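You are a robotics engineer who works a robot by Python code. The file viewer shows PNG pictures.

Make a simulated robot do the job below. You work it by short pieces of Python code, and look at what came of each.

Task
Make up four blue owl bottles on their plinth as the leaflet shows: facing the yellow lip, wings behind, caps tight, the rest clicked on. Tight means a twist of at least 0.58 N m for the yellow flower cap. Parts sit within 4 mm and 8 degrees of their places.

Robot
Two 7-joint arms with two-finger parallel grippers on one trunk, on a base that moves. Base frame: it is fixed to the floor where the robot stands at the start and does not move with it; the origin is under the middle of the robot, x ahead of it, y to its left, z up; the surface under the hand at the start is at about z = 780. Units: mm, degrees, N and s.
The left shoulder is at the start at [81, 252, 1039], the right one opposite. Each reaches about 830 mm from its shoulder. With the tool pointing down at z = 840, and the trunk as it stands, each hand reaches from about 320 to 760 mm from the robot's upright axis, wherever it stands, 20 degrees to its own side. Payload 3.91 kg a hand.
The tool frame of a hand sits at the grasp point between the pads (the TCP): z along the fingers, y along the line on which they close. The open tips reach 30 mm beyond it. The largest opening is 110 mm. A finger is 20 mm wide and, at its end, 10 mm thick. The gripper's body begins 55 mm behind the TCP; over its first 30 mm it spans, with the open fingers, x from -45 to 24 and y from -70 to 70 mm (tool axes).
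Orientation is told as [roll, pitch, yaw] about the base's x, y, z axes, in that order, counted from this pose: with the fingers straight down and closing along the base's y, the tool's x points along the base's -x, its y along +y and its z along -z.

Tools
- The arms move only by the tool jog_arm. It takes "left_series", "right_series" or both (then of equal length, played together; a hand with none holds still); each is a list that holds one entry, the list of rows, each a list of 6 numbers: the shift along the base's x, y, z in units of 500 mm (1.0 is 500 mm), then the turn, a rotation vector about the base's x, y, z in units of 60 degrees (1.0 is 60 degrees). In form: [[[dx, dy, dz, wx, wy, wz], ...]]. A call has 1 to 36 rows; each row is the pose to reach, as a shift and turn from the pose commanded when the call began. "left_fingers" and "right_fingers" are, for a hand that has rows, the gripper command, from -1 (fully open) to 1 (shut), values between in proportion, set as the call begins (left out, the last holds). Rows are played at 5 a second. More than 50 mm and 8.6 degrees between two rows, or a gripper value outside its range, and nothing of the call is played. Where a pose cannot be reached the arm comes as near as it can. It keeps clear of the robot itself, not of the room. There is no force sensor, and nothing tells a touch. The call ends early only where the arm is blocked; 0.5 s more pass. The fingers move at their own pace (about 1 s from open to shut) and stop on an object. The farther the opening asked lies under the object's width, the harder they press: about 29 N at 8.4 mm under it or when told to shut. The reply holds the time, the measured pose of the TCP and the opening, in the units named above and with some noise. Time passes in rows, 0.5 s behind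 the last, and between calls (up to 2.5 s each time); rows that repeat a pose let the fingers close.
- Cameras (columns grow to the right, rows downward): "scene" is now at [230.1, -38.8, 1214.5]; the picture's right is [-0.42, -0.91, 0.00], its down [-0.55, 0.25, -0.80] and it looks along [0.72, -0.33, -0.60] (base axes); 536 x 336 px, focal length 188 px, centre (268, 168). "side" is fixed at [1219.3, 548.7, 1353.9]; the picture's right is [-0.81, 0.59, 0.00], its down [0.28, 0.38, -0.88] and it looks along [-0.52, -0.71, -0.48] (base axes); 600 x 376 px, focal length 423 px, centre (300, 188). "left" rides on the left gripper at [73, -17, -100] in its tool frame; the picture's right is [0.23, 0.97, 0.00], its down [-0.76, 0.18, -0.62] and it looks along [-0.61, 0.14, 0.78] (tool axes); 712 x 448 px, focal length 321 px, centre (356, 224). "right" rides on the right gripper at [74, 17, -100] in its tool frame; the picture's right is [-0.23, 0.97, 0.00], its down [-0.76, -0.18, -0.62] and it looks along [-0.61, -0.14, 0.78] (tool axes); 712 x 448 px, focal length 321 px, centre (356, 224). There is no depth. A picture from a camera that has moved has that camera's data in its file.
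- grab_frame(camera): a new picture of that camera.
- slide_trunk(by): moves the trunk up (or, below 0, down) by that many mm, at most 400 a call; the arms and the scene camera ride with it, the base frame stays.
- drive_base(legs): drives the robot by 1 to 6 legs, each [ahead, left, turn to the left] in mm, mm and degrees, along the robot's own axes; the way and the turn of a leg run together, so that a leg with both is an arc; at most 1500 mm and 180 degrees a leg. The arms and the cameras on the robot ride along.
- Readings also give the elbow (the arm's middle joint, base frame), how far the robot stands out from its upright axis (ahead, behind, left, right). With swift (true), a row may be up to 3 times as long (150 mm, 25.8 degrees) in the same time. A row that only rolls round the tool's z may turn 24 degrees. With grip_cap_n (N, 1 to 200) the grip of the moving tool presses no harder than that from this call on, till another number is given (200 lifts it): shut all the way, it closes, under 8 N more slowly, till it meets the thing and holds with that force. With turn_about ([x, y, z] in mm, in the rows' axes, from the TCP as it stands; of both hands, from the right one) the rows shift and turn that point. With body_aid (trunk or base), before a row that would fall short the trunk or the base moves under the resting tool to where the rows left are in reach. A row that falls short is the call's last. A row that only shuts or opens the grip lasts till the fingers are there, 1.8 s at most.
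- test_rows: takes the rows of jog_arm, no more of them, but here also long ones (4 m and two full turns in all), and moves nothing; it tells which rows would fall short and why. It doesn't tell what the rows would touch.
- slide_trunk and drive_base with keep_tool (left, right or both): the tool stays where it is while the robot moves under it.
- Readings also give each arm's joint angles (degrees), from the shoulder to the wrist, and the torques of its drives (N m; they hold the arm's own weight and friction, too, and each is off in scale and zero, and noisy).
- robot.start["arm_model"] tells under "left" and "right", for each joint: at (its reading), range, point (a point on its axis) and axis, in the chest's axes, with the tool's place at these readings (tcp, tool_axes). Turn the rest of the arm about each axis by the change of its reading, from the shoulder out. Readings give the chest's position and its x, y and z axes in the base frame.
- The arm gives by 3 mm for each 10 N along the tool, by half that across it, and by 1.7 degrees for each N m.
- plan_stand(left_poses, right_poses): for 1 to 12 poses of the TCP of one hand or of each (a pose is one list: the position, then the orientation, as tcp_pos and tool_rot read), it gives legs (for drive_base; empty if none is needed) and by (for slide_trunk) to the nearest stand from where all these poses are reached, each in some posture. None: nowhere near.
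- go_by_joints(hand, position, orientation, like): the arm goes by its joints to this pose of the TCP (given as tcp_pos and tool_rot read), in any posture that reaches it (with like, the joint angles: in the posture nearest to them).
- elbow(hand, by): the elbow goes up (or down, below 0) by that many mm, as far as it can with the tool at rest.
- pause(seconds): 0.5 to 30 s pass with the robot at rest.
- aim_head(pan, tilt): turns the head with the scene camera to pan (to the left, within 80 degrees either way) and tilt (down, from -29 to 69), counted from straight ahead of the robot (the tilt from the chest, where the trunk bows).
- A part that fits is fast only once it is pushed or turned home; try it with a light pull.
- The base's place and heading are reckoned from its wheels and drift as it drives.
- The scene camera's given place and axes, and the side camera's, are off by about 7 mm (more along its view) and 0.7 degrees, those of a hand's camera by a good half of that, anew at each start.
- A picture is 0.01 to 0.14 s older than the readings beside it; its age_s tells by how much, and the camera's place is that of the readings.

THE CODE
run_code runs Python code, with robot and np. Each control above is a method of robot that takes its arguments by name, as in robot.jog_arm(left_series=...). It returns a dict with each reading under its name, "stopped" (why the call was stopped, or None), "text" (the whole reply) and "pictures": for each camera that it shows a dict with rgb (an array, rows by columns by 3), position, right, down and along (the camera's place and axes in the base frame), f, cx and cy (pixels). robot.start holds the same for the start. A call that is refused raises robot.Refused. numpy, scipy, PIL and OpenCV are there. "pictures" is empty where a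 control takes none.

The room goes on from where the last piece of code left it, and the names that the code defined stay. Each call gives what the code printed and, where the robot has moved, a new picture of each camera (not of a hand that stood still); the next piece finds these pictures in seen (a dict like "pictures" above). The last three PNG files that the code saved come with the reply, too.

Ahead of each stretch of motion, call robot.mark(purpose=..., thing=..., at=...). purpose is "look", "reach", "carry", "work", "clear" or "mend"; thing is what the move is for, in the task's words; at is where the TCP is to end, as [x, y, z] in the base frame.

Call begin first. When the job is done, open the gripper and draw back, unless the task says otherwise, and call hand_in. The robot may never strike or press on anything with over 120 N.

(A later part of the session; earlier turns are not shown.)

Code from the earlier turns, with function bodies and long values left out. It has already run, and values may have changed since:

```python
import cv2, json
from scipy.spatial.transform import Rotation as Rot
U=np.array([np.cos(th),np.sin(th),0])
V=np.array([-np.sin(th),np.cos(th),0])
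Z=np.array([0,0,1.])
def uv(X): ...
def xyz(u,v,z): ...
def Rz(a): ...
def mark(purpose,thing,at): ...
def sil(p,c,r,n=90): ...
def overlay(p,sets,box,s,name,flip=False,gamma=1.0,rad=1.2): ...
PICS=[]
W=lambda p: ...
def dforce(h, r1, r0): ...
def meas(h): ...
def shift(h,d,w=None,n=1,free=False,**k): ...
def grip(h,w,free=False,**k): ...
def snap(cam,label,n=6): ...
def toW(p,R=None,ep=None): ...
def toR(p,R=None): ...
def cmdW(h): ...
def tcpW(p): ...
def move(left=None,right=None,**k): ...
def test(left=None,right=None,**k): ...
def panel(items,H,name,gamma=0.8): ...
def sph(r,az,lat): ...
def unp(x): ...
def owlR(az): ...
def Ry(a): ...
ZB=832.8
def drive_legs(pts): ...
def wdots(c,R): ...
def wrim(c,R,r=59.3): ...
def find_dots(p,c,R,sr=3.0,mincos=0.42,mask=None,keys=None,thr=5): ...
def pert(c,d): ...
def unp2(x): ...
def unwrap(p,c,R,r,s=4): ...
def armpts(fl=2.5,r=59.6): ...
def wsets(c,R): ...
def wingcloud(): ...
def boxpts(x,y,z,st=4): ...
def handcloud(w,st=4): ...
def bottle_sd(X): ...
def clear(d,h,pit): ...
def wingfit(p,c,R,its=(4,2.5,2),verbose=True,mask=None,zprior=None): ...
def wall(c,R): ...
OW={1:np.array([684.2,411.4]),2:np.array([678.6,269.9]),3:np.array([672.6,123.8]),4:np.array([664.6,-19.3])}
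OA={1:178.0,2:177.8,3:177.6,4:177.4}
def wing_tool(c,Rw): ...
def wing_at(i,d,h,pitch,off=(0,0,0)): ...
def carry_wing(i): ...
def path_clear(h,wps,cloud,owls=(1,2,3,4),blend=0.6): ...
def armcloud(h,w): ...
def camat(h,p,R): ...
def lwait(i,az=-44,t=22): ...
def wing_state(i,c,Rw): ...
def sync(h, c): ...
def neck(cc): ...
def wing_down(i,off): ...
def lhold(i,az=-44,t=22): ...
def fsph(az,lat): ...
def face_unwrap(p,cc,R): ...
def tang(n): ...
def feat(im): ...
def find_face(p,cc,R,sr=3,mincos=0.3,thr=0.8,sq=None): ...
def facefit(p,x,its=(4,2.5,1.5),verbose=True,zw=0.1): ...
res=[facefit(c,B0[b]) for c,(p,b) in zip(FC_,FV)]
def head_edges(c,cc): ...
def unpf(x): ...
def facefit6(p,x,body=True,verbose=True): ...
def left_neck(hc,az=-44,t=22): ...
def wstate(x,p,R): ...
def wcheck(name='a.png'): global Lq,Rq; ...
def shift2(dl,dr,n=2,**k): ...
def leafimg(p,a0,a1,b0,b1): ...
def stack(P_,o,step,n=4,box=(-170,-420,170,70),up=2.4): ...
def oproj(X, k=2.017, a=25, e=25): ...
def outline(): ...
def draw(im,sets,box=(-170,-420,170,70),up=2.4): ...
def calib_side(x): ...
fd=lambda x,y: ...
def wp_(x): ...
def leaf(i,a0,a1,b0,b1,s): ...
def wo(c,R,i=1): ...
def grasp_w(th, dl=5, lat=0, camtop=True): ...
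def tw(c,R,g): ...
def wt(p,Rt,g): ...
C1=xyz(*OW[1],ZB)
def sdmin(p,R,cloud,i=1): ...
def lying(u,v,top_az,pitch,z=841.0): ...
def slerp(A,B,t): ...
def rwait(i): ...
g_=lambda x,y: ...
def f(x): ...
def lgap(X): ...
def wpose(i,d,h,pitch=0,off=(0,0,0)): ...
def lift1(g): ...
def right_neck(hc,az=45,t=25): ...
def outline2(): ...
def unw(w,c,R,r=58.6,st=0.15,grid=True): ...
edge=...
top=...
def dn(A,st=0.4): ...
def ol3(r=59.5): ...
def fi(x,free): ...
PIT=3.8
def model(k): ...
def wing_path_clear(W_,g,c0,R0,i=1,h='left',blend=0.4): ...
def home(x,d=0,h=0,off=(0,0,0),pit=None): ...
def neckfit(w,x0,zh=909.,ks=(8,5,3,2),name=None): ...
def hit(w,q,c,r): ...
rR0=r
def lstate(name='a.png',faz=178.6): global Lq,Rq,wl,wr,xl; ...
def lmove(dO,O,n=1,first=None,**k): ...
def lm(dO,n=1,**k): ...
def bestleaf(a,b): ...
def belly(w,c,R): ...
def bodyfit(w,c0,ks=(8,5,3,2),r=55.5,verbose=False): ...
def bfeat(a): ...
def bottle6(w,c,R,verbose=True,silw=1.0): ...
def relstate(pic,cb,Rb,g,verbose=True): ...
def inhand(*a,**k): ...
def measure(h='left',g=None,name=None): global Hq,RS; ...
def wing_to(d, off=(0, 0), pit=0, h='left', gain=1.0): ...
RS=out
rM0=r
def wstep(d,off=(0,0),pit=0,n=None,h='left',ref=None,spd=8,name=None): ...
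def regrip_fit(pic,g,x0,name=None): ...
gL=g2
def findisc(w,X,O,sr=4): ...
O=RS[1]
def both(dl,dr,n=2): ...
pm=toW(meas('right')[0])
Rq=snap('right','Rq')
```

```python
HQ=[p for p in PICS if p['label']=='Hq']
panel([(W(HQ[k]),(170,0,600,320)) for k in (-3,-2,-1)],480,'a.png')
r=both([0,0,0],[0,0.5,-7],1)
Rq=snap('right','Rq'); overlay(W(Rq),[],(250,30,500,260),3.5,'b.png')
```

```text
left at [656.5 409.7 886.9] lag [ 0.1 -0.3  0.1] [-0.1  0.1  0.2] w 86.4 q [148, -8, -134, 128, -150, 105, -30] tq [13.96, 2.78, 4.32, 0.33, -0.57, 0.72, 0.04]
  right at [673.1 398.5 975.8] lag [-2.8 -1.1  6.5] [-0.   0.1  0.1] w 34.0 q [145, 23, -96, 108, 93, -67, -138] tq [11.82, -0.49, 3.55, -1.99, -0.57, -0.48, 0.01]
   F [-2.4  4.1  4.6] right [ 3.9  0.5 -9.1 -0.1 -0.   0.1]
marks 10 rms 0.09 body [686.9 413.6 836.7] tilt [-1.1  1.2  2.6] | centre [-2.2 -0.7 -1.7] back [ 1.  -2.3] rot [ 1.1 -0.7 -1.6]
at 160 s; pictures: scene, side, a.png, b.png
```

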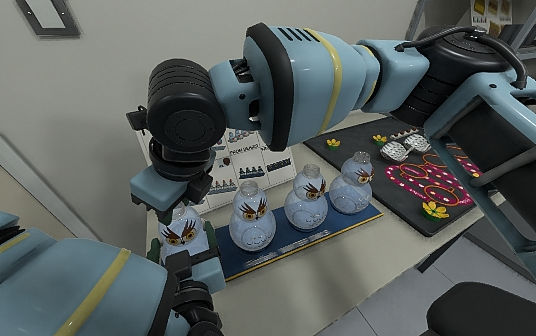

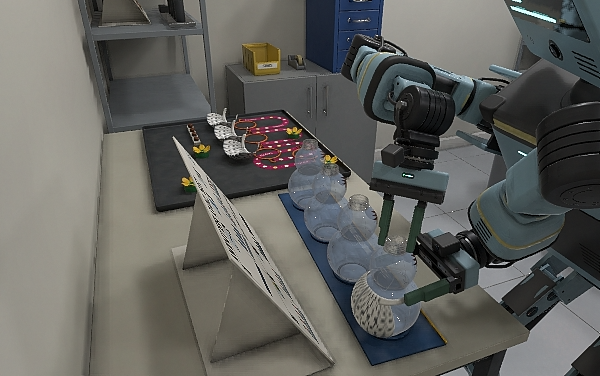

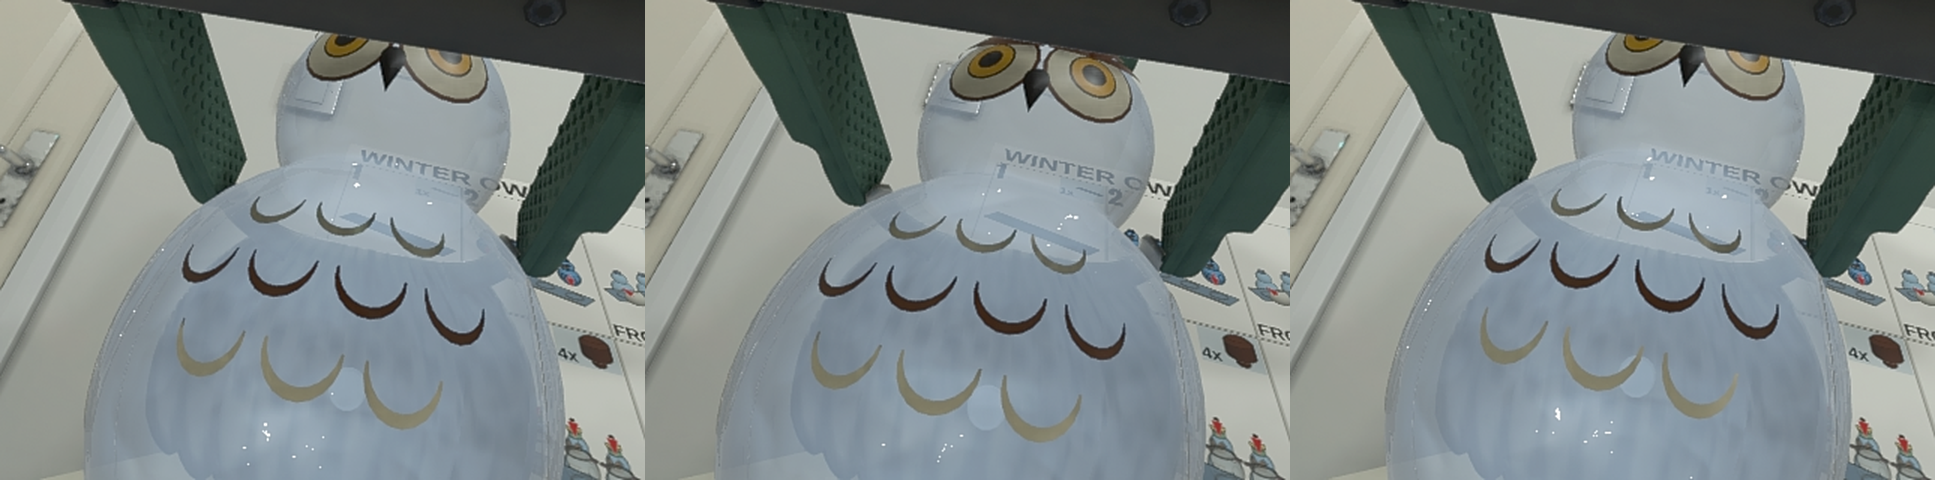

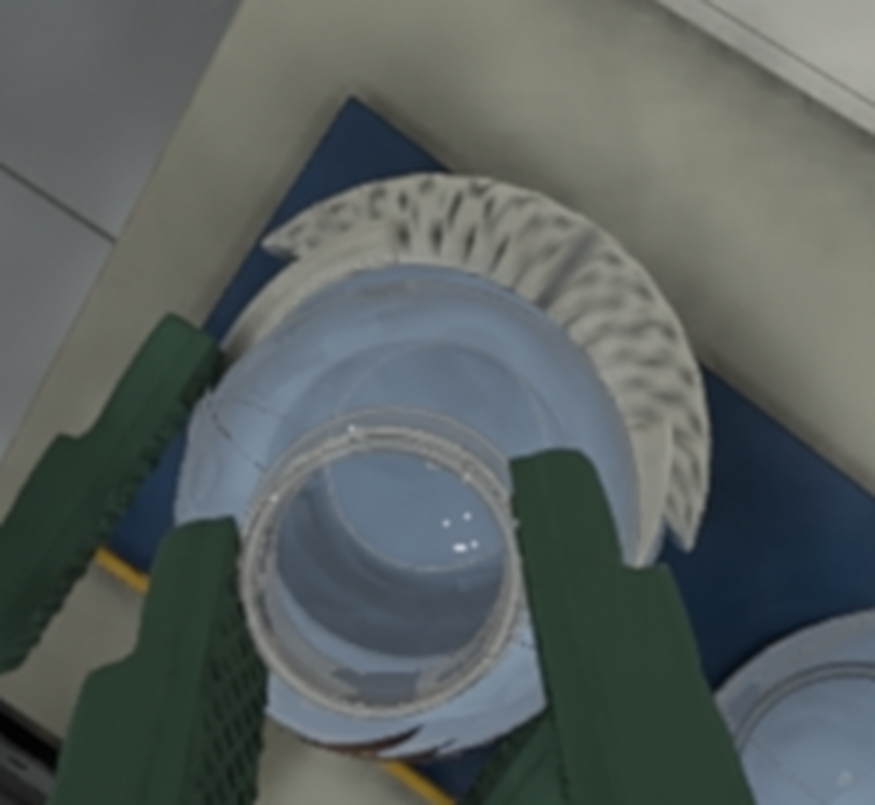

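```python
from matplotlib.path import Path as MPath
poly=np.vstack([top[::1],edge]); poly=np.vstack([poly,(poly*[-1,1])[::-1]]); AZ,LT=np.meshgrid(np.arange(-105,105.1,3),np.arange(-45,51,3.)); ins=MPath(poly).contains_points(np.c_[AZ.ravel(),LT.ravel()])
WC2=np.vstack([sph(58.2,AZ.ravel()[ins],LT.ravel()[ins]),ol3(58.2)[::4],ol3(60.2)[::4]])
def bsd(X):
    return np.minimum(bottle_sd(X),np.hypot(np.maximum(np.hypot(X[:,1],X[:,2])-7,0),np.maximum(np.abs(X[:,0]+50)-7.3,0)))
def hook_plan(g,w=90.4,hmax=96):
    HC=g[0]+handcloud(w,3)@g[1].T; HC=HC[(np.abs(HC[:,1])<64)&(HC[:,0]<g[0][0]+62)]; HC=HC[(np.abs(HC[:,1])<50)]
    P=np.vstack([WC2[WC2[:,1]>=0],HC[HC[:,1]>=0]]); hs=np.arange(hmax,-1,-3.); ds=np.arange(0,36,1.5); ps=np.arange(-14,19,2.)+PIT-4
    C=np.zeros((len(hs),len(ds),len(ps)))
    for k,pt in enumerate(ps):
        Q=P@Ry(pt).T
        for i,h in enumerate(hs):
            for j,d in enumerate(ds): C[i,j,k]=bsd(Q+[-d,0,h]).min()
    return hs,ds,ps,C
res={}
for dl in (20,26,30):
    g=grasp_w(4,dl,7,camtop=False); hs,ds,ps,C=res[dl]=hook_plan(g)
    b=C.reshape(len(hs),-1); j,k=np.unravel_index(b.argmax(1),C.shape[1:])
    print(dl,'gap at home',round(float(bottle_sd(g[0]+handcloud(90.4,3)[np.abs(handcloud(90.4,3)[:,1])<30]@g[1].T).min()),1)); print(np.round(np.c_[hs,ds[j],ps[k],b.max(1)][::2].T,1))
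```

```text
Traceback (most recent call last):
  File "code154", line 1, in <module>
    from matplotlib.path import Path as MPath
ModuleNotFoundError: No module named 'matplotlib'
at 160 s; pictures: none, as the robot has not moved
```

```python
poly=np.vstack([top,edge]); poly=np.vstack([poly,(poly*[-1,1])[::-1]]).astype(np.float32); AZ,LT=np.meshgrid(np.arange(-105,105.1,3),np.arange(-45,51,3.))
ins=np.array([cv2.pointPolygonTest(poly,(float(a),float(b)),False)>0 for a,b in zip(AZ.ravel(),LT.ravel())])
WC2=np.vstack([sph(58.2,AZ.ravel()[ins],LT.ravel()[ins]),ol3(58.2)[::4],ol3(60.2)[::4]]); print(len(WC2))
def bsd(X):
    return np.minimum(bottle_sd(X),np.hypot(np.maximum(np.hypot(X[:,1],X[:,2])-7,0),np.maximum(np.abs(X[:,0]+50)-7.3,0)))
def hook_plan(g,w=90.4,hmax=96):
    HC=g[0]+handcloud(w,3)@g[1].T; HC=HC[(HC[:,0]<g[0][0]+62)&(np.abs(HC[:,1])<50)]
    P=np.vstack([WC2[WC2[:,1]>=0],HC[HC[:,1]>=-1]]); hs=np.arange(hmax,-1,-3.); ds=np.arange(0,36,1.5); ps=np.arange(-14,19,2.)+PIT-4
    C=np.zeros((len(hs),len(ds),len(ps)))
    for k,pt in enumerate(ps):
        Q=P@Ry(pt).T
        for i,h in enumerate(hs):
            for j,d in enumerate(ds): C[i,j,k]=bsd(Q+[-d,0,h]).min()
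    return hs,ds,ps,C
res={}; np.set_printoptions(linewidth=200,suppress=True)
for dl in (16,22,28):
    g=grasp_w(4,dl,7,camtop=False); hs,ds,ps,C=res[dl]=hook_plan(g); hc_=handcloud(90.4,3)
    b=C.reshape(len(hs),-1); j,k=np.unravel_index(b.argmax(1),C.shape[1:])
    print(dl,'gap at home',round(float(bottle_sd((g[0]+hc_[np.abs(hc_[:,1])<30]@g[1].T)@Ry(PIT).T).min()),1)); print(np.round(np.c_[hs,ds[j],ps[k],b.max(1)][::2].T,1))
```

```text
2153
16 gap at home 19.2
[[96.  90.  84.  78.  72.  66.  60.  54.  48.  42.  36.  30.  24.  18.  12.   6.   0. ]
 [24.  24.  21.  18.  19.5 21.  22.5 22.5 24.  24.  22.5 33.  30.  25.5 19.5 16.5 16.5]
 [-2.2 -2.2  1.8  5.8  3.8  1.8 -0.2 -2.2 -2.2 -4.2 -6.2  9.8  5.8  1.8 -2.2 -2.2 -6.2]
 [26.2 24.1 21.2 19.7 16.3 13.1 10.6  8.2  6.5  5.1  4.3  4.1  4.8  5.8  6.9  6.9  3.3]]
22 gap at home 13.5
[[96.  90.  84.  78.  72.  66.  60.  54.  48.  42.  36.  30.  24.  18.  12.   6.   0. ]
 [19.5 18.  15.   9.   7.5  6.  18.  19.5 21.  21.  19.5 30.  25.5 21.  15.  12.  10.5]
 [ 1.8 -0.2  3.8 11.8 13.8 15.8  1.8 -0.2 -0.2 -0.2 -4.2  9.8  5.8  1.8  1.8 -0.2 -6.2]
 [24.4 22.1 19.5 19.2 15.3 11.8  9.   6.6  4.7  3.2  2.7  2.5  3.2  4.2  5.4  5.2  2.5]]
28 gap at home 7.8
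[[96.  90.  84.  78.  72.  66.  60.  54.  48.  42.  36.  30.  24.  18.  12.   6.   0. ]
 [16.5 13.5  7.5  7.5  7.5  6.   4.5  6.  16.5 18.  16.5 24.  21.  16.5 12.   7.5  6. ]
 [ 1.8  1.8 11.8 11.8 13.8 15.8 15.8 15.8  1.8  1.8 -2.2  9.8  5.8  1.8 -0.2  3.8 -4.2]
 [22.7 20.8 19.5 17.9 15.3 11.8  8.7  5.4  3.4  1.9  1.   1.   1.9  3.   3.6  3.4  2.2]]
at 160 s; pictures: none, as the robot has not moved
```

```python
cb,Rb=RS[:2]; B=owlR(178.2)@Rb.T; cdes=xyz(683.0,413.0,cb[2]-0.8)
pr,Rr=cmdW('right'); pm=toW(meas('right')[0]); pfree=np.array([pr[0],pr[1],pm[2]])+U*-2.0; neckw=pm
pn=pfree+(cdes+B@(pm-cb)-pm); print(uv(pn-pfree))
t1=wing_to(33,(0,0)); 
mark('mend','owl bottle',toR(pn))
r=move(left=[t1+(14,),(t1[0]+Z*1,t1[1],0.3)],right=[(pfree+Z*0.5,Rr,3),(pn+Z*2.5,B@Rr,2,1.5),(pn-Z*3,B@Rr,4)],free=False,blend=0.2)
print(dforce('right',r,rR0)); _=measure()
Rq=snap('right','Rq'); overlay(W(Rq),[],(250,30,500,260),3.5,'b.png')
```

```text
[-1.1  2.7 -0.3]
  left at [686.6 408.2 890.1] lag [0.  0.6 0.3] [-0.2  0.3  0.1] w 86.4 q [149, -7, -135, 123, -150, 100, -33] tq [13.29, 2.43, 4.04, -0.69, -0.49, 0.82, 0.12]
  right at [672.6 401.7 976. ] lag [-0.2 -0.6  3.5] [ 0.2 -0.1 -0.1] w 34.0 q [145, 21, -96, 107, 94, -69, -135] tq [14.78, 0.21, 6.49, -1.87, -0.21, -0.23, -0.01]
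[ 0.5 -1.7 -0.9  0.   0.2  0.2]
marks 9 rms 0.12 body [680.3 414.4 836.2] tilt [-0.1  0.3  0.1] | centre [-39.4  -1.6   2. ] back [-4.   2.7] rot [-0.9  0.7  2.4]
at 161 s; pictures: scene, right, left, side, b.png
```

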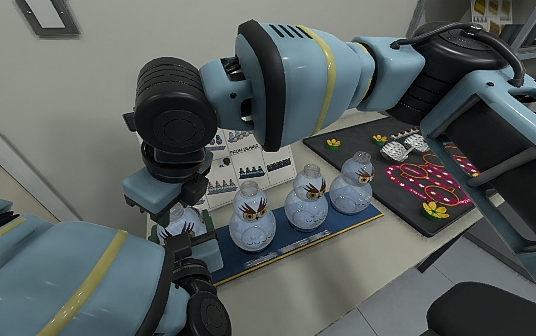

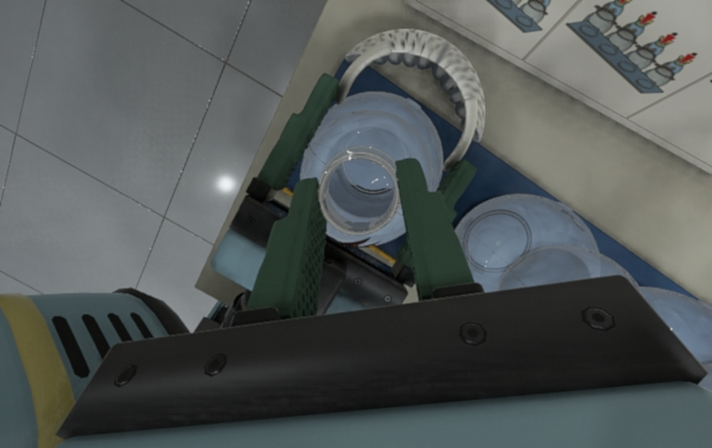

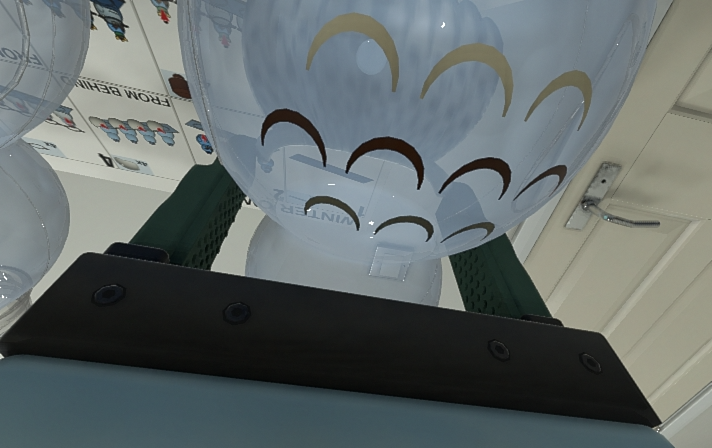

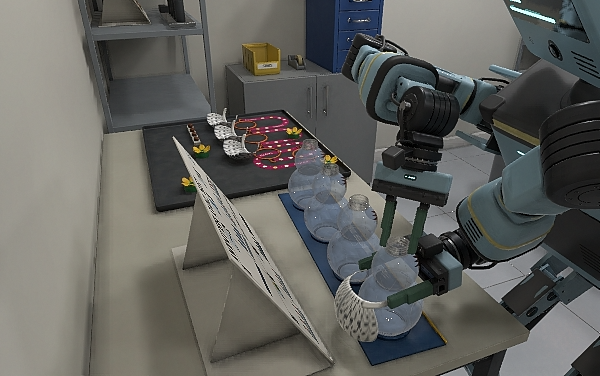

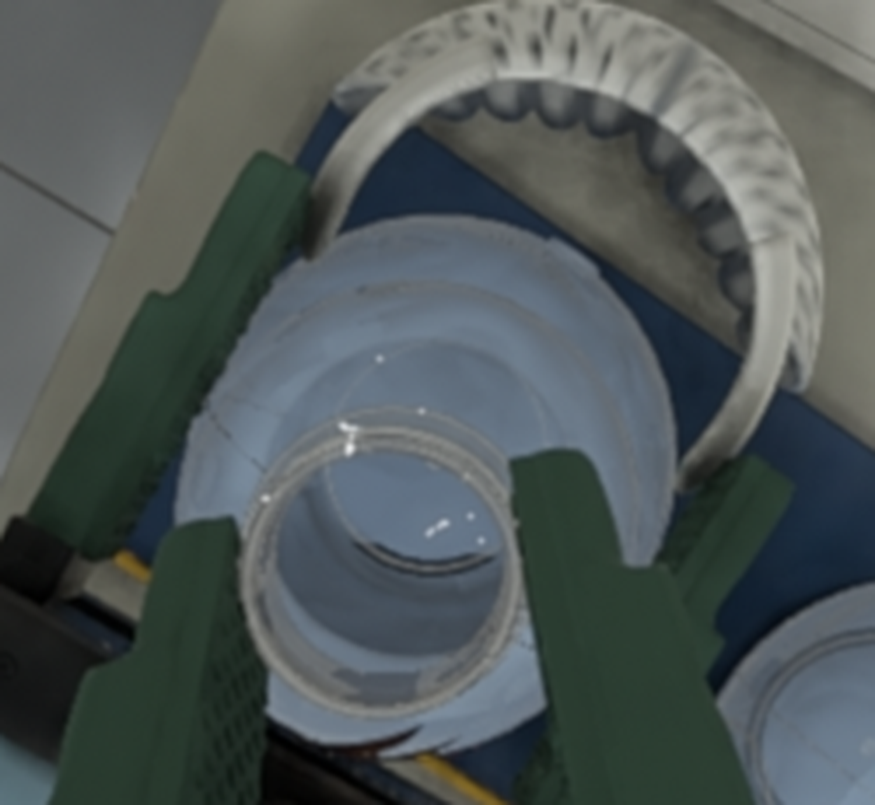

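```python
cb,Rb,cc,RR=RS[:4]; p,R=tcpW(Hq); gL=(RR.T@(p-cc),RR.T@R); pc,Rc=cmdW('left'); gC=(RR.T@(pc-cc),RR.T@Rc)
OW[1]=uv(cb)[:2].copy(); OA[1]=177.85; C1=xyz(*OW[1],ZB); O1=owlR(OA[1])
cD,RD=xyz(522,345,843.5),O1@Ry(-104)
W_=[(cc+Z*60-U*3,RR,25),(cc+Z*150-U*6,RR),(xyz(665,395,1030),slerp(RR,RD,0.3)),(xyz(560,360,1000),slerp(RR,RD,0.68)),(cD+Z*55,RD,30),(cD+Z*6,RD,15)]
lp=[tw(w[0],w[1],gC)+tuple(w[2:]) for w in W_]
wing_path_clear(W_,gL,cc,RR); wing_path_clear(W_,gL,cc,RR,i=2)
g16=grasp_w(4,16,7,camtop=False); a=tw(cD,RD,g16); print([sdmin(*a,armcloud('left',100),i) for i in (1,2)])
pr,Rr=cmdW('right'); rw_=(xyz(OW[1][0]-5,OW[1][1]-200,1040),Rr)
rp=[(pr+Z*4,Rr,1.5),(pr+Z*48-V*10,Rr,25),rw_]
test(right=rp)
test(left=lp,right=[(rw_[0],Rr,200)],blend=0.4)
```

```text
wing-bottle, wing-leaflet, hand-bottle, hand-leaflet, lowest: [  6.  42.   2. 125. 809.] at [0.1 0.  1.  0.  0. ]
wing-bottle, wing-leaflet, hand-bottle, hand-leaflet, lowest: [ 11.  42.   6. 125. 809.] at [1. 0. 1. 0. 0.]
[12.7, 12.2]
11 rows: every row is in reach
24 rows: left hand would fall short: row 7, 8, 9, 10, 11 (row 7: the arm would meet the other arm; short by 14.0 mm and 7.0 degrees; the last pose is in reach with the trunk moved by 100.0 mm; with body_aid the robot looks for a place from which the rows are in reach)
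at 161 s; pictures: scene, side
```

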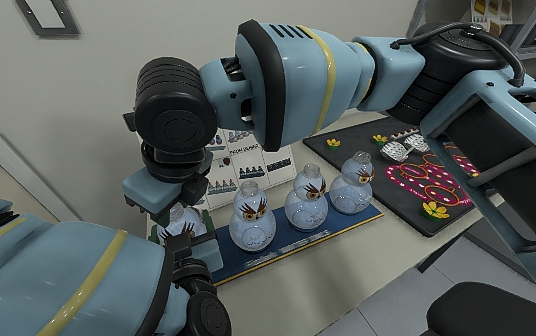

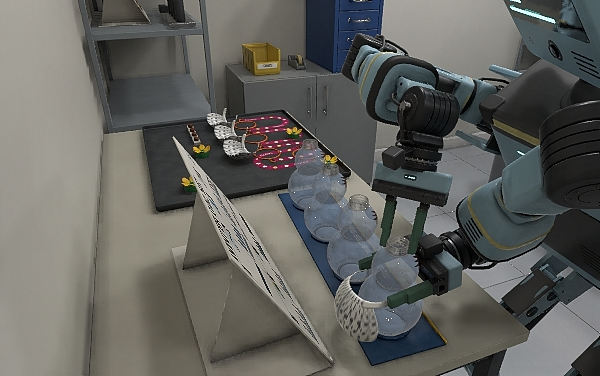

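```python
best=[]
for u_ in (515,525):
  for v_ in (330,350,380,400,420):
    for yw in (0,20,40,60):
        c_,R_=xyz(u_,v_,841),Rz(yw)@O1@Ry(-103); 
        m=min(min(sdmin(*tw(c_,R_,g),armcloud('left',100),i) for i in (1,2)) for g in (gL,g16)); best.append((m,u_,v_,yw))
print(sorted(best)[::-1][:8]); print([b for b in best if b[3]<=40 and b[0]>15])
mark('clear','owl bottle',toR(rw_[0]))
r=move(right=rp,rw=62)
_=measure()
```

```text
[(23.4, 515, 420, 60), (19.6, 515, 400, 60), (14.2, 525, 420, 60), (13.0, 515, 380, 60), (10.8, 515, 330, 60), (9.9, 525, 400, 60), (6.2, 515, 350, 60), (6.2, 515, 350, 0)]
[]
  right at [ 677.4  209.8 1038.9] lag [-0.4  0.2 -1.1] [-0.   0.1  0. ] w 61.9 q [150, 51, -92, 114, 105, -79, -159] tq [12.83, -4.12, 6.84, -2.39, -0.03, 0.15, 0.12]
marks 9 rms 0.09 body [680.5 414.  835.3] tilt [ 0.1 -0.2  0.2] | centre [-39.2  -1.7   2.2] back [-4.1  3.3] rot [-1.1  1.   2.4]
at 164 s; pictures: scene, right, side
```

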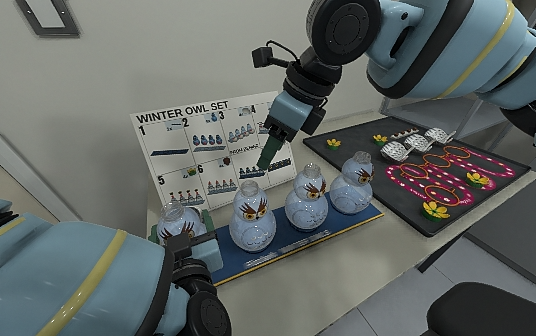

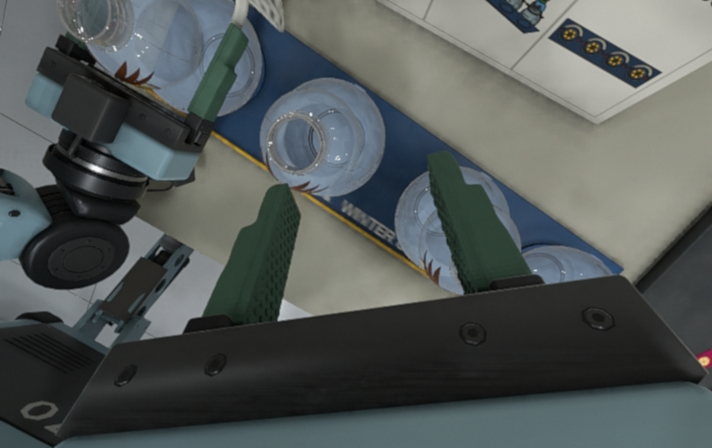

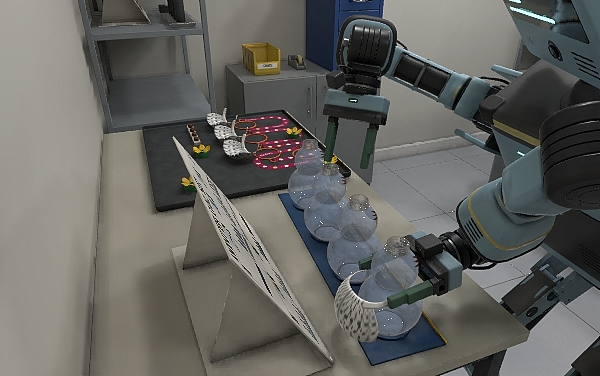

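```python
cD,RD=xyz(528,395,840.3),Rz(75)@O1@Ry(-104)
print([sdmin(*tw(cD,RD,g),armcloud('left',100),1) for g in (gL,g16)])
W_=[(cc+Z*60-U*3,RR,25),(cc+Z*150-U*6,RR),(xyz(670,405,1025),slerp(RR,RD,0.3)),(xyz(560,400,990),slerp(RR,RD,0.7)),(cD+Z*55,RD,30),(cD+Z*4,RD,15)]
lp=[tw(w[0],w[1],gC)+tuple(w[2:]) for w in W_]
wing_path_clear(W_,gL,cc,RR); wing_path_clear(W_,gL,cc,RR,i=2)
test(left=lp,blend=0.4)
```

```text
[17.8, 17.7]
wing-bottle, wing-leaflet, hand-bottle, hand-leaflet, lowest: [  1.  42.   6. 125. 809.] at [0.5 0.  0.  0.  0. ]
wing-bottle, wing-leaflet, hand-bottle, hand-leaflet, lowest: [ 11.  42.  28. 125. 809.] at [1. 0. 0. 0. 0.]
26 rows: every row is in reach
at 164 s; pictures: scene, side
```

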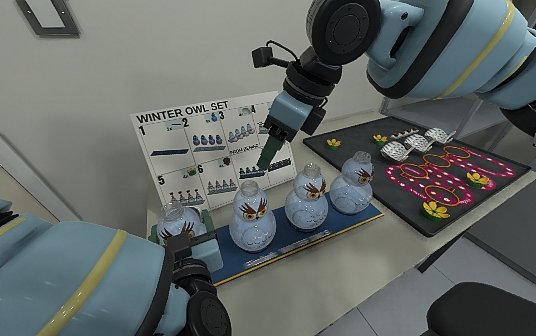

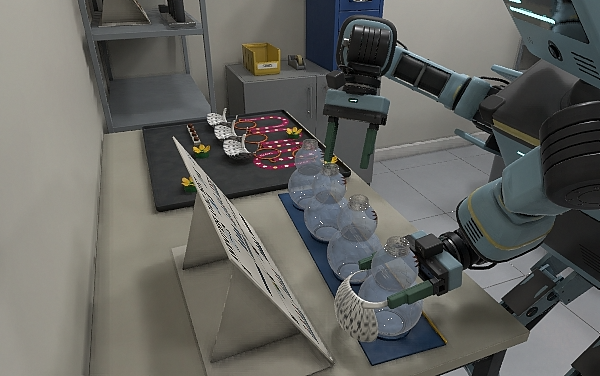

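```python
W_=[(cc+Z*60-U*3,RR,25),(cc+Z*165-U*6,slerp(RR,RD,0.03)),(xyz(672,405,1052),slerp(RR,RD,0.3)),(xyz(565,400,1018),slerp(RR,RD,0.68)),(cD+Z*55,RD,34),(cD+Z*2,RD,15)]
lp=[tw(w[0],w[1],gC)+tuple(w[2:]) for w in W_]
wing_path_clear(W_,gL,cc,RR); test(left=lp,blend=0.4)
mark('mend','wings',toR(lp[-1][0]))
r=move(left=lp,blend=0.4); rD0=r
Lq=snap('left','Ld'); wl=W(Lq); p,R=tcpW(Lq); c2,R2=wingfit(wl,*wt(p,R,gL)); print(uv(c2),np.round(R2.T@(p-c2),1),np.round(gL[0],1))
```

```text
wing-bottle, wing-leaflet, hand-bottle, hand-leaflet, lowest: [  6.  42.   6. 125. 809.] at [0.1 0.  0.  0.  0. ]
26 rows: every row is in reach
  left at [550.  447.2 860.4] lag [1.  0.1 1. ] [-0.1  0.3 -0.2] w 86.4 q [110, 40, -79, 128, -86, 72, -22] tq [13.39, -0.13, 7.8, 1.1, 0.29, -0.47, 0.08]
dots 21 rms px 0.37 sd [0.29, 0.23, 0.25, 0.05, 0.16, 0.39]
[529.3 395.5 843.8] [31.3  1.  53.2] [31.1  0.5 54.4]
at 171 s; pictures: scene, left, side
```

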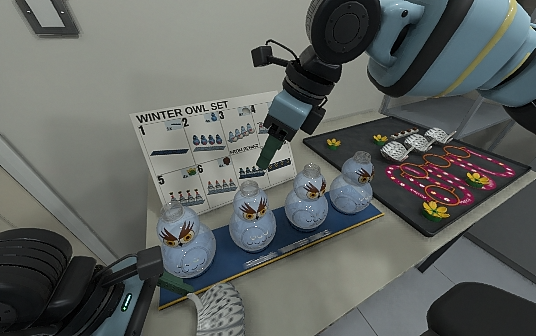

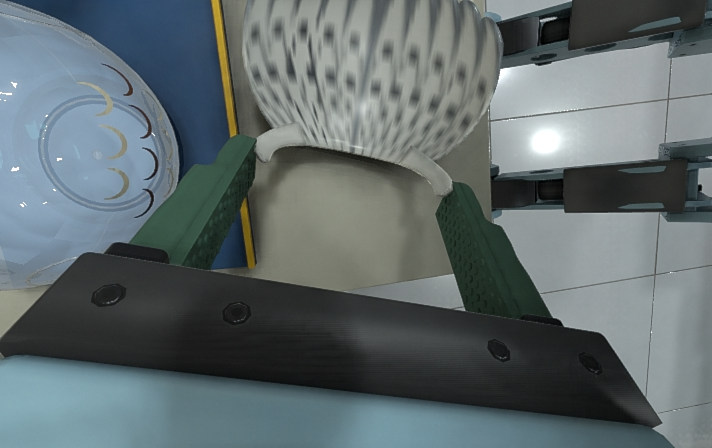

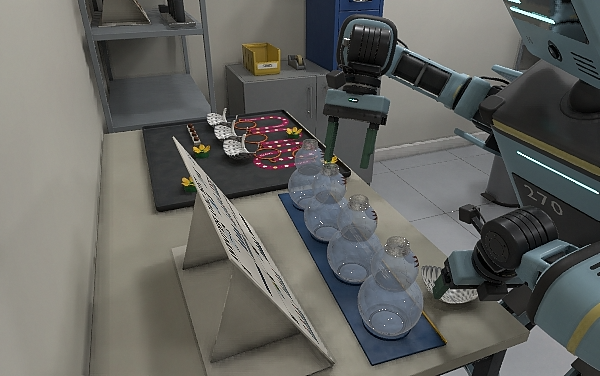

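```python
r=shift('left',[0,0,-3.5]); print(dforce('left',r,rD0))
r=grip('left',102,free=True)
Lq=snap('left','Ld2'); wl=W(Lq); p,R=tcpW(Lq); c3,R3=wingfit(wl,c2-Z*3,R2,its=(6,4,2.5,2)); print(uv(c3),np.round(np.degrees(Rot.from_matrix(R2.T@R3).as_rotvec()),1))
panel([(wl,(200,0,560,300),[c3+ol3()[::6]@R3.T]+wall(c3,R3)[:1])],800,'a.png')
```

```text
left at [548.8 446.2 855.8] lag [-0.6 -0.9 -0.4] [-0.   0.2 -0.1] w 86.4 q [110, 40, -79, 128, -87, 72, -22] tq [12.4, -0.59, 7.87, 1.87, 0.16, -0.66, 0.05]
[-2.3 -0.7 -1.4 -0.2 -0.4  0.2]
  left at [548.8 446.2 855.8] lag [-0.6 -0.9 -0.4] [-0.   0.2 -0.1] w 102.5 q [110, 40, -79, 128, -87, 72, -22] tq [12.92, 0.02, 6.77, 0.91, 0.18, -0.59, 0.0]
dots 22 rms px 0.39 sd [0.28, 0.21, 0.22, 0.05, 0.17, 0.38]
[530.9 394.2 836.2] [ 1.  -0.1  2.3]
at 173 s; pictures: scene, left, side, a.png
```

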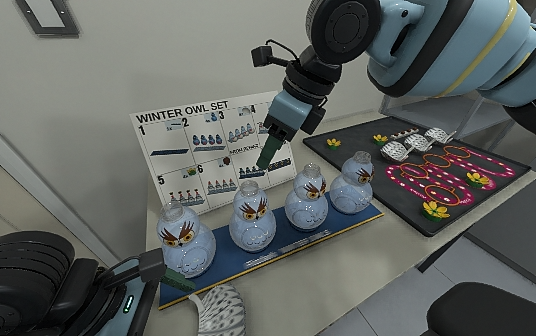

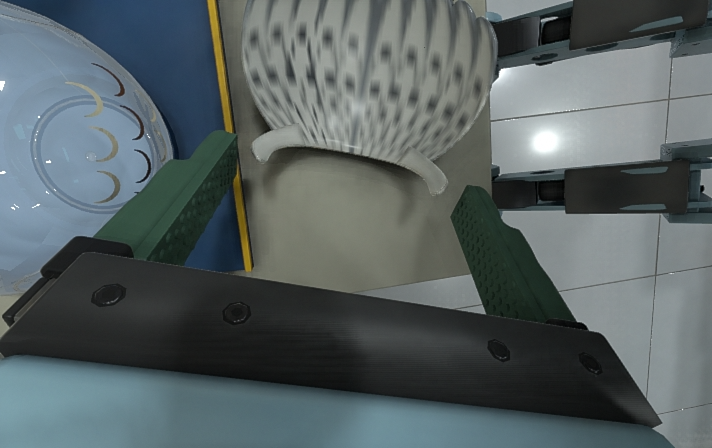

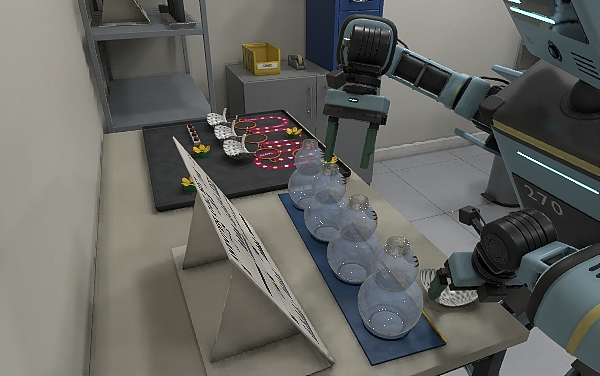

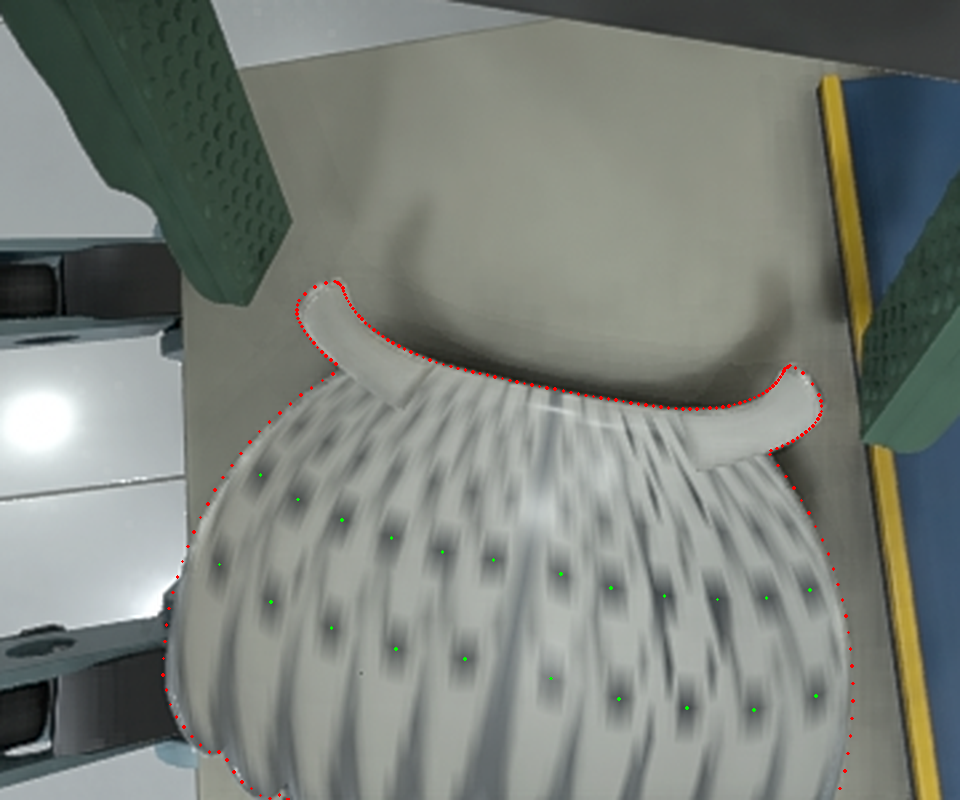

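```python
def goto_grasp(h,pic,c,R,g,w=None,spd=12):
    p,Rt=tcpW(pic); pc,Rc=cmdW(h); a=tw(c,R,g)
    return move(**{h:[(a[0]+(pc-p),a[1]@Rt.T@Rc,spd,4)]},**({h[0]+'w':w} if w else {}))
def grasp_err(pic,c,R,g):
    c,R=wingfit(W(pic),c,R); p,Rt=tcpW(pic); e=R.T@(p-c)-g[0]; print('grasp error',np.round(e,1),np.round(np.degrees(Rot.from_matrix(R.T@Rt@g[1].T).as_rotvec()),1)); return c,R,e
g16=grasp_w(4,16,6.5,camtop=False); print(g16[0])
r=goto_grasp('left',Lq,c3,R3,g16)
Lq=snap('left','Ld3'); c3,R3,e=grasp_err(Lq,c3,R3,g16)
```

```text
[13.5  0.  46. ]
  left at [548.  435.9 837.9] lag [0.9 0.4 0.6] [-0.1  0.2 -0.2] w 102.5 q [112, 33, -83, 126, -90, 78, -15] tq [13.95, -0.52, 7.66, 1.48, 0.15, -0.43, 0.04]
dots 18 rms px 0.4 sd [0.45, 0.24, 0.23, 0.13, 0.18, 0.53]
grasp error [0.4 0.2 0.6] [ 0.1 -0.1  0.3]
at 174 s; pictures: scene, left, side
```

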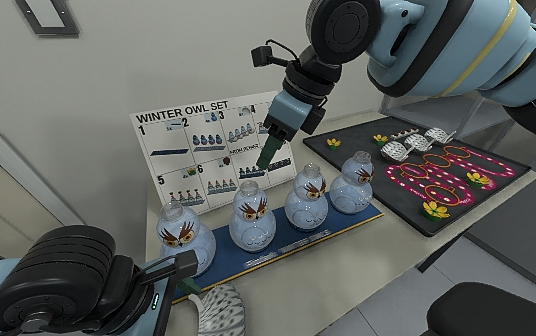

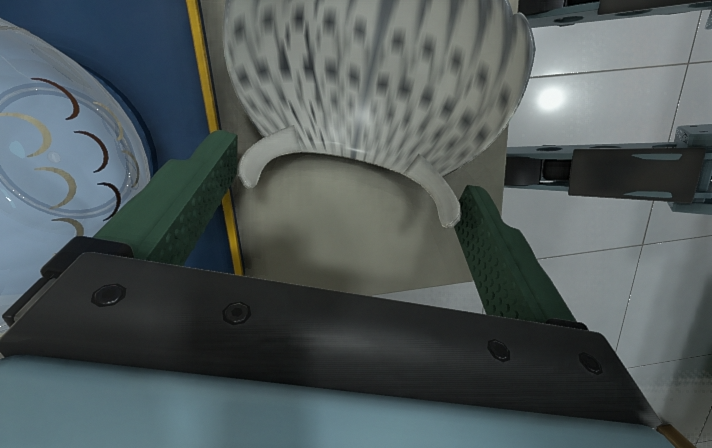

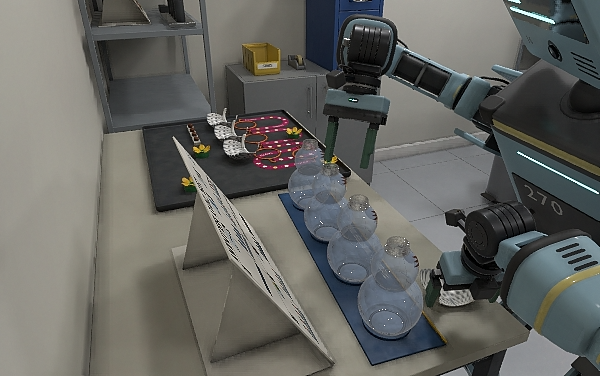

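```python
r=grip('left',-0.0+60)
Lq=snap('left','Ld4'); c3,R3,e=grasp_err(Lq,c3,R3,g16); p,R=tcpW(Lq); gL=(R3.T@(p-c3),R3.T@R); print(gL[0])
x_,_,_=inhand(Lq,gL); print('outline bias',x_)
hs,ds,ps,C=hook_plan(gL)
def dp(hs,ds,ps,C,dend=12,cap=5.0):
    cost=np.maximum(cap-C,0)**2+0.002*((ps-PIT)**2)[None,None,:]; n=len(hs); V_=cost[0].copy(); B=[]
    J,K=np.meshgrid(np.arange(len(ds)),np.arange(len(ps)),indexing='ij')
    for i in range(1,n):
        best=np.full(V_.shape,1e9); arg=np.zeros(V_.shape+(2,),int)
        for dj in (-2,-1,0,1,2):
            for dk in (-1,0,1):
                jj=np.clip(J+dj,0,len(ds)-1); kk=np.clip(K+dk,0,len(ps)-1); v=V_[jj,kk]+0.05*dj*dj+0.15*dk*dk; m=v<best; best[m]=v[m]; arg[m]=np.stack([jj,kk],-1)[m]
        V_=best+cost[i]; B.append(arg)
    j,k=np.abs(ds-dend).argmin(),np.abs(ps-PIT).argmin(); out=[(hs[-1],ds[j],ps[k],C[-1,j,k])]
    for i in range(n-2,-1,-1): j,k=B[i][j,k]; out.append((hs[i],ds[j],ps[k],C[i,j,k]))
    return np.array(out[::-1])
HP=dp(hs,ds,ps,C); print(np.round(HP[::2].T,1),HP[:,3].min())
```

```text
left at [548.  436.1 838.1] lag [0.5 0.4 0.5] [-0.   0.1 -0.1] w 90.2 q [112, 33, -83, 126, -90, 78, -15] tq [13.72, -1.07, 7.84, 1.69, 0.17, -0.45, 0.05]
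dots 17 rms px 0.41 sd [0.47, 0.25, 0.25, 0.13, 0.18, 0.56]
grasp error [0.4 0.8 1.2] [-0.4 -0.   0.3]
[13.9  0.8 47.1]
outline bias [ 0.  -0.7  0.2]
[[96.  90.  84.  78.  72.  66.  60.  54.  48.  42.  36.  30.  24.  18.  12.   6.   0. ]
 [27.  27.  27.  27.  27.  27.  27.  27.  27.  27.  27.  27.  27.  24.  19.5 16.5 12. ]
 [ 1.8  1.8  1.8  1.8  1.8  1.8  1.8  1.8  1.8  1.8 -0.2  1.8  1.8  1.8  1.8  1.8  3.8]
 [24.9 20.8 17.  13.7 10.9  8.6  7.1  6.4  6.1  4.8  4.3  3.9  4.7  5.2  6.3  6.1  1.2]] 1.1803004340770116
at 175 s; pictures: scene, left, side
```

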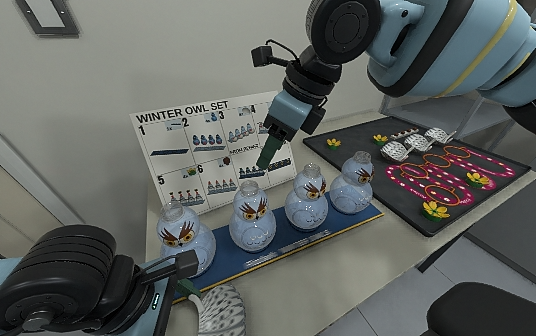

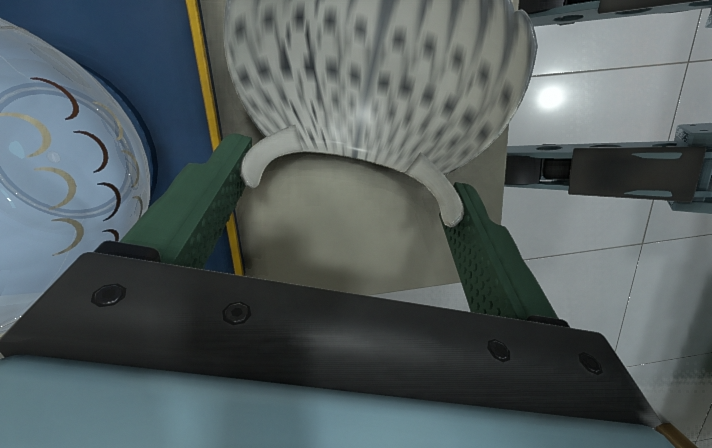

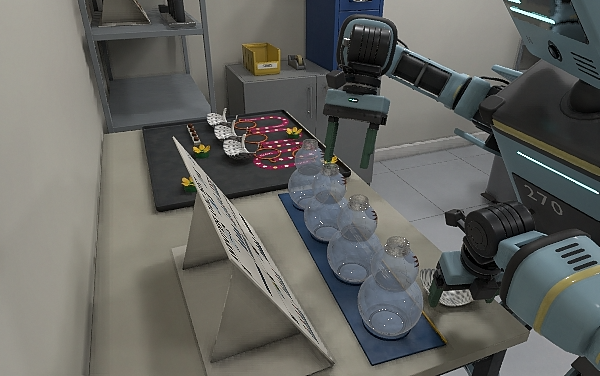

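```python
BIAS=np.array([0,-0.7,0.2])
def relstate(pic,cb,Rb,g,verbose=True):
    w=W(pic); cb,Rb=bottle6(w,cb,Rb,verbose); x,cc,RR=inhand(pic,g,x0=BIAS); x=x-BIAS
    p,R=tcpW(pic); c,Rw_=wt(p,R,g); piv=np.array([-2,0,38.5]); Rr=Ry(x[0]); cc=c+Rw_@(piv-Rr@piv+np.array([x[1],0,x[2]])); RR=Rw_@Rr
    M=cc+RR@Ry(-PIT)@np.array([-58.6,0,0]); e=Rb.T@(cc-cb); m=Rb.T@(M-cb); ro=np.degrees(Rot.from_matrix(Rb.T@RR@Ry(-PIT)).as_rotvec())
    if verbose: print('| centre',np.round(e,1),'back',np.round(m[1:],1),'rot',np.round(ro,1),'slip',np.round(x,1))
    return cb,Rb,cc,RR,e,m,ro
cb,Rb=xyz(680.6,414,835.6),owlR(177.95)
hp=lambda d,h,pt:(cb+Rb@np.array([-d,0,h]),Rb@Ry(pt))
pc,Rc=cmdW('left'); gC=(R3.T@(pc-c3),R3.T@Rc); top_=hp(22,175,-6)
W_=[(c3+Z*60,R3,30),(xyz(560,400,1015),slerp(top_[1],R3,0.68)),(xyz(660,408,1050),slerp(top_[1],R3,0.22)),top_,hp(27,110,1.8),hp(27,24,1.8)+(20,)]
lp=[tw(w[0],w[1],gC)+tuple(w[2:]) for w in W_]
OW[1]=uv(cb)[:2]; wing_path_clear([(w[0]-Z*2.8,w[1]) for w in W_],gL,c3,R3); test(left=lp,blend=0.4)
```

```text
wing-bottle, wing-leaflet, hand-bottle, hand-leaflet, lowest: [  3.  61.   5. 123. 804.] at [1. 1. 1. 1. 0.]
26 rows: every row is in reach
at 175 s; pictures: scene, side
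```

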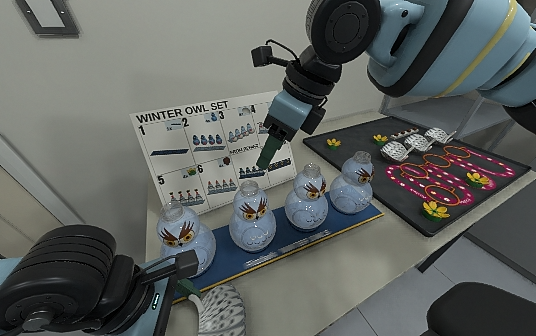

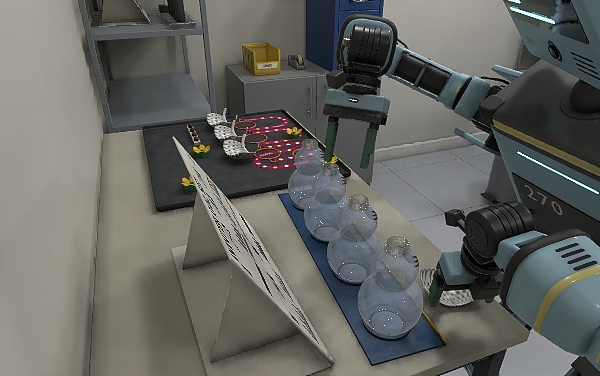

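```python
W_[-1]=hp(27,62,1.8)+(22,); lp=[tw(w[0],w[1],gC)+tuple(w[2:]) for w in W_]
mark('carry','wings',toR(tw(*hp(12,0,PIT),gC)[0]))
r=move(left=lp,blend=0.4)
Hq=snap('left','Hq'); wl=W(Hq); xq=facefit6(wl,[*uv(cb)[:2],cb[2]+76.2,177.95],body=False)
p,R=tcpW(Hq); c,Rq_=wt(p,R,gL); hc=xyz(*xq[:3])
panel([(wl,(150,0,620,300),neck(hc)+[sil(wl,hc,37.6),c+ol3()[::8]@Rq_.T])],700,'a.png')
```

```text
left at [693.3 407.2 944. ] lag [-1.8 -1.1  0.1] [-0.2  0.1  0.1] w 90.2 q [149, 0, -129, 126, -159, 105, -42] tq [14.12, 1.93, 5.23, -0.91, -0.62, 0.66, 0.02]
few features 2
Hq 2 24 0 [679.7 413.9 911.  177.9  -0.3  -0.2] rms 0.01 sd [0.2 0.1 0.3 0.2 0.4 0.5]
at 180 s; pictures: scene, left, side, a.png
```

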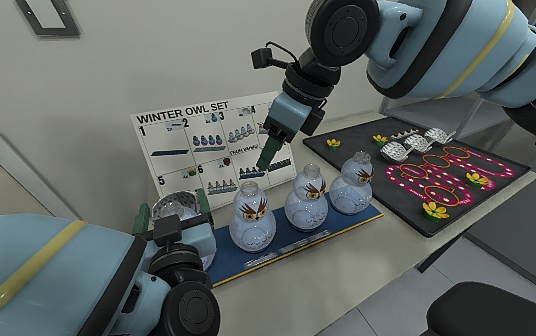

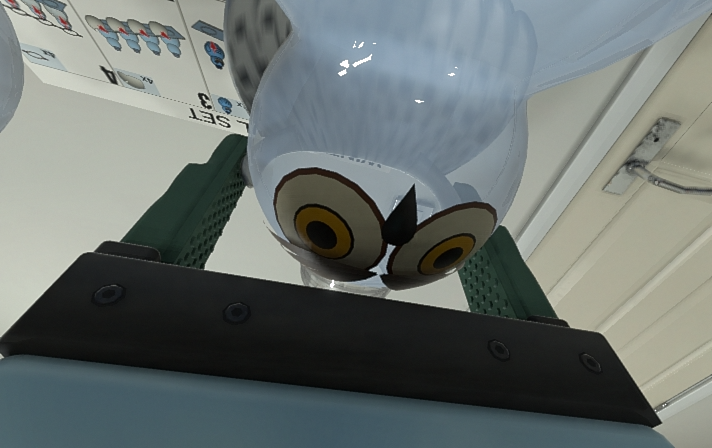

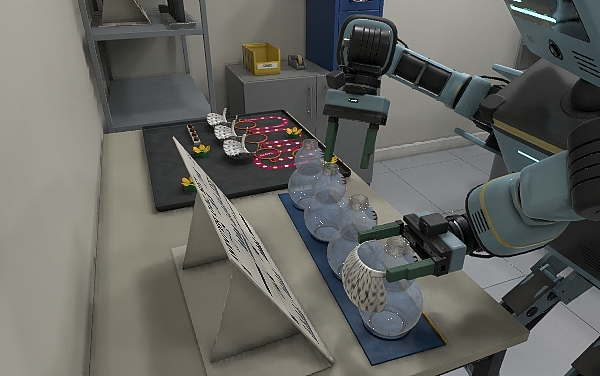

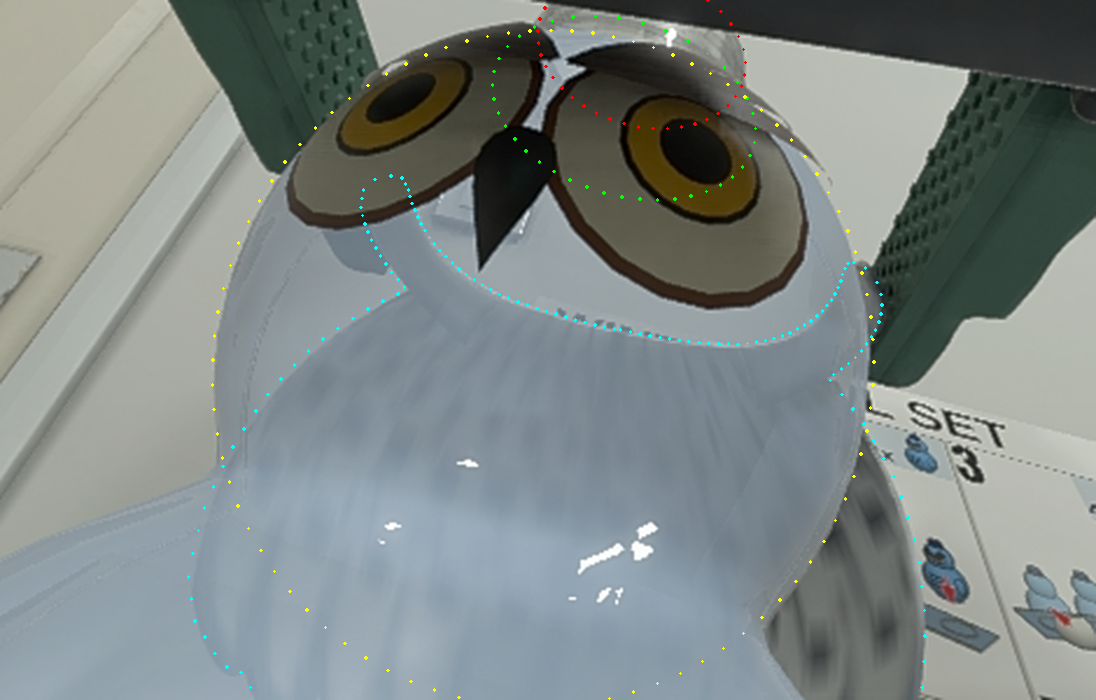

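```python
cb=xyz(680.1,413.9,835.2); p,R=tcpW(Hq); c,Rq_=wt(p,R,gL); pc,Rc=cmdW('left'); gC=(Rq_.T@(pc-c),Rq_.T@Rc)
W_=[hp(26.5,24,1.8)+(12,),hp(23.5,18,1.8)+(7,),hp(19,11,1.8)+(7,),hp(16,5,2.5)+(7,),hp(12,0.3,PIT)+(6,)]
lp=[tw(w[0],w[1],gC)+tuple(w[2:]) for w in W_]
rn=right_neck(xyz(678,414.3,908.8)); rp=[(xyz(668,320,1040),rn[1],25),(rn[0]-rn[1][:,2]*42,rn[1],25),rn+(14,)]
test(left=lp,right=rp,blend=0.3)
r=move(left=lp,right=rp,rw=52,blend=0.3)
RS=(cb,Rb); _=measure(name='b.png')
Rq=snap('right','Rq'); wr=W(Rq); xr=neckfit(wr,(678,414.3),zh=907.5,ks=(5,3,2),name='a.png'); p,R=tcpW(Rq); print(xr,'neck in tool',R.T@(xyz(xr[0],xr[1],908)+Z*45.5-p))
```

```text
12 rows: every row is in reach
  left at [678.7 408.6 882. ] lag [ 0.5 -0.3  0.4] [-0.  -0.1 -0.1] w 90.2 q [144, -10, -140, 122, -159, 110, -30] tq [13.48, 2.36, 4.18, 0.36, -0.54, 0.85, 0.09]
  right at [672.9 402.  976.5] lag [-0.3 -0.3  0.5] [-0.  -0.3 -0.2] w 52.0 q [144, 22, -95, 108, 92, -68, -136] tq [15.31, -0.41, 6.96, -1.95, -0.34, 0.11, 0.09]
marks 10 rms 0.17 body [680.6 414.2 837.4] tilt [ 0.1 -0.4  0.3] | centre [-13.   -0.   -2.1] back [ 0.2 -1.1] rot [-0.2  0.9 -0.2] slip [ 0.4  0.1 -0.6]
fit n 117 med 0.66 inl 0.52
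[679.  414.  906.4] neck in tool [ 0.2  0.8 25.4]
at 183 s; pictures: scene, right, left, side, b.png, a.png
```

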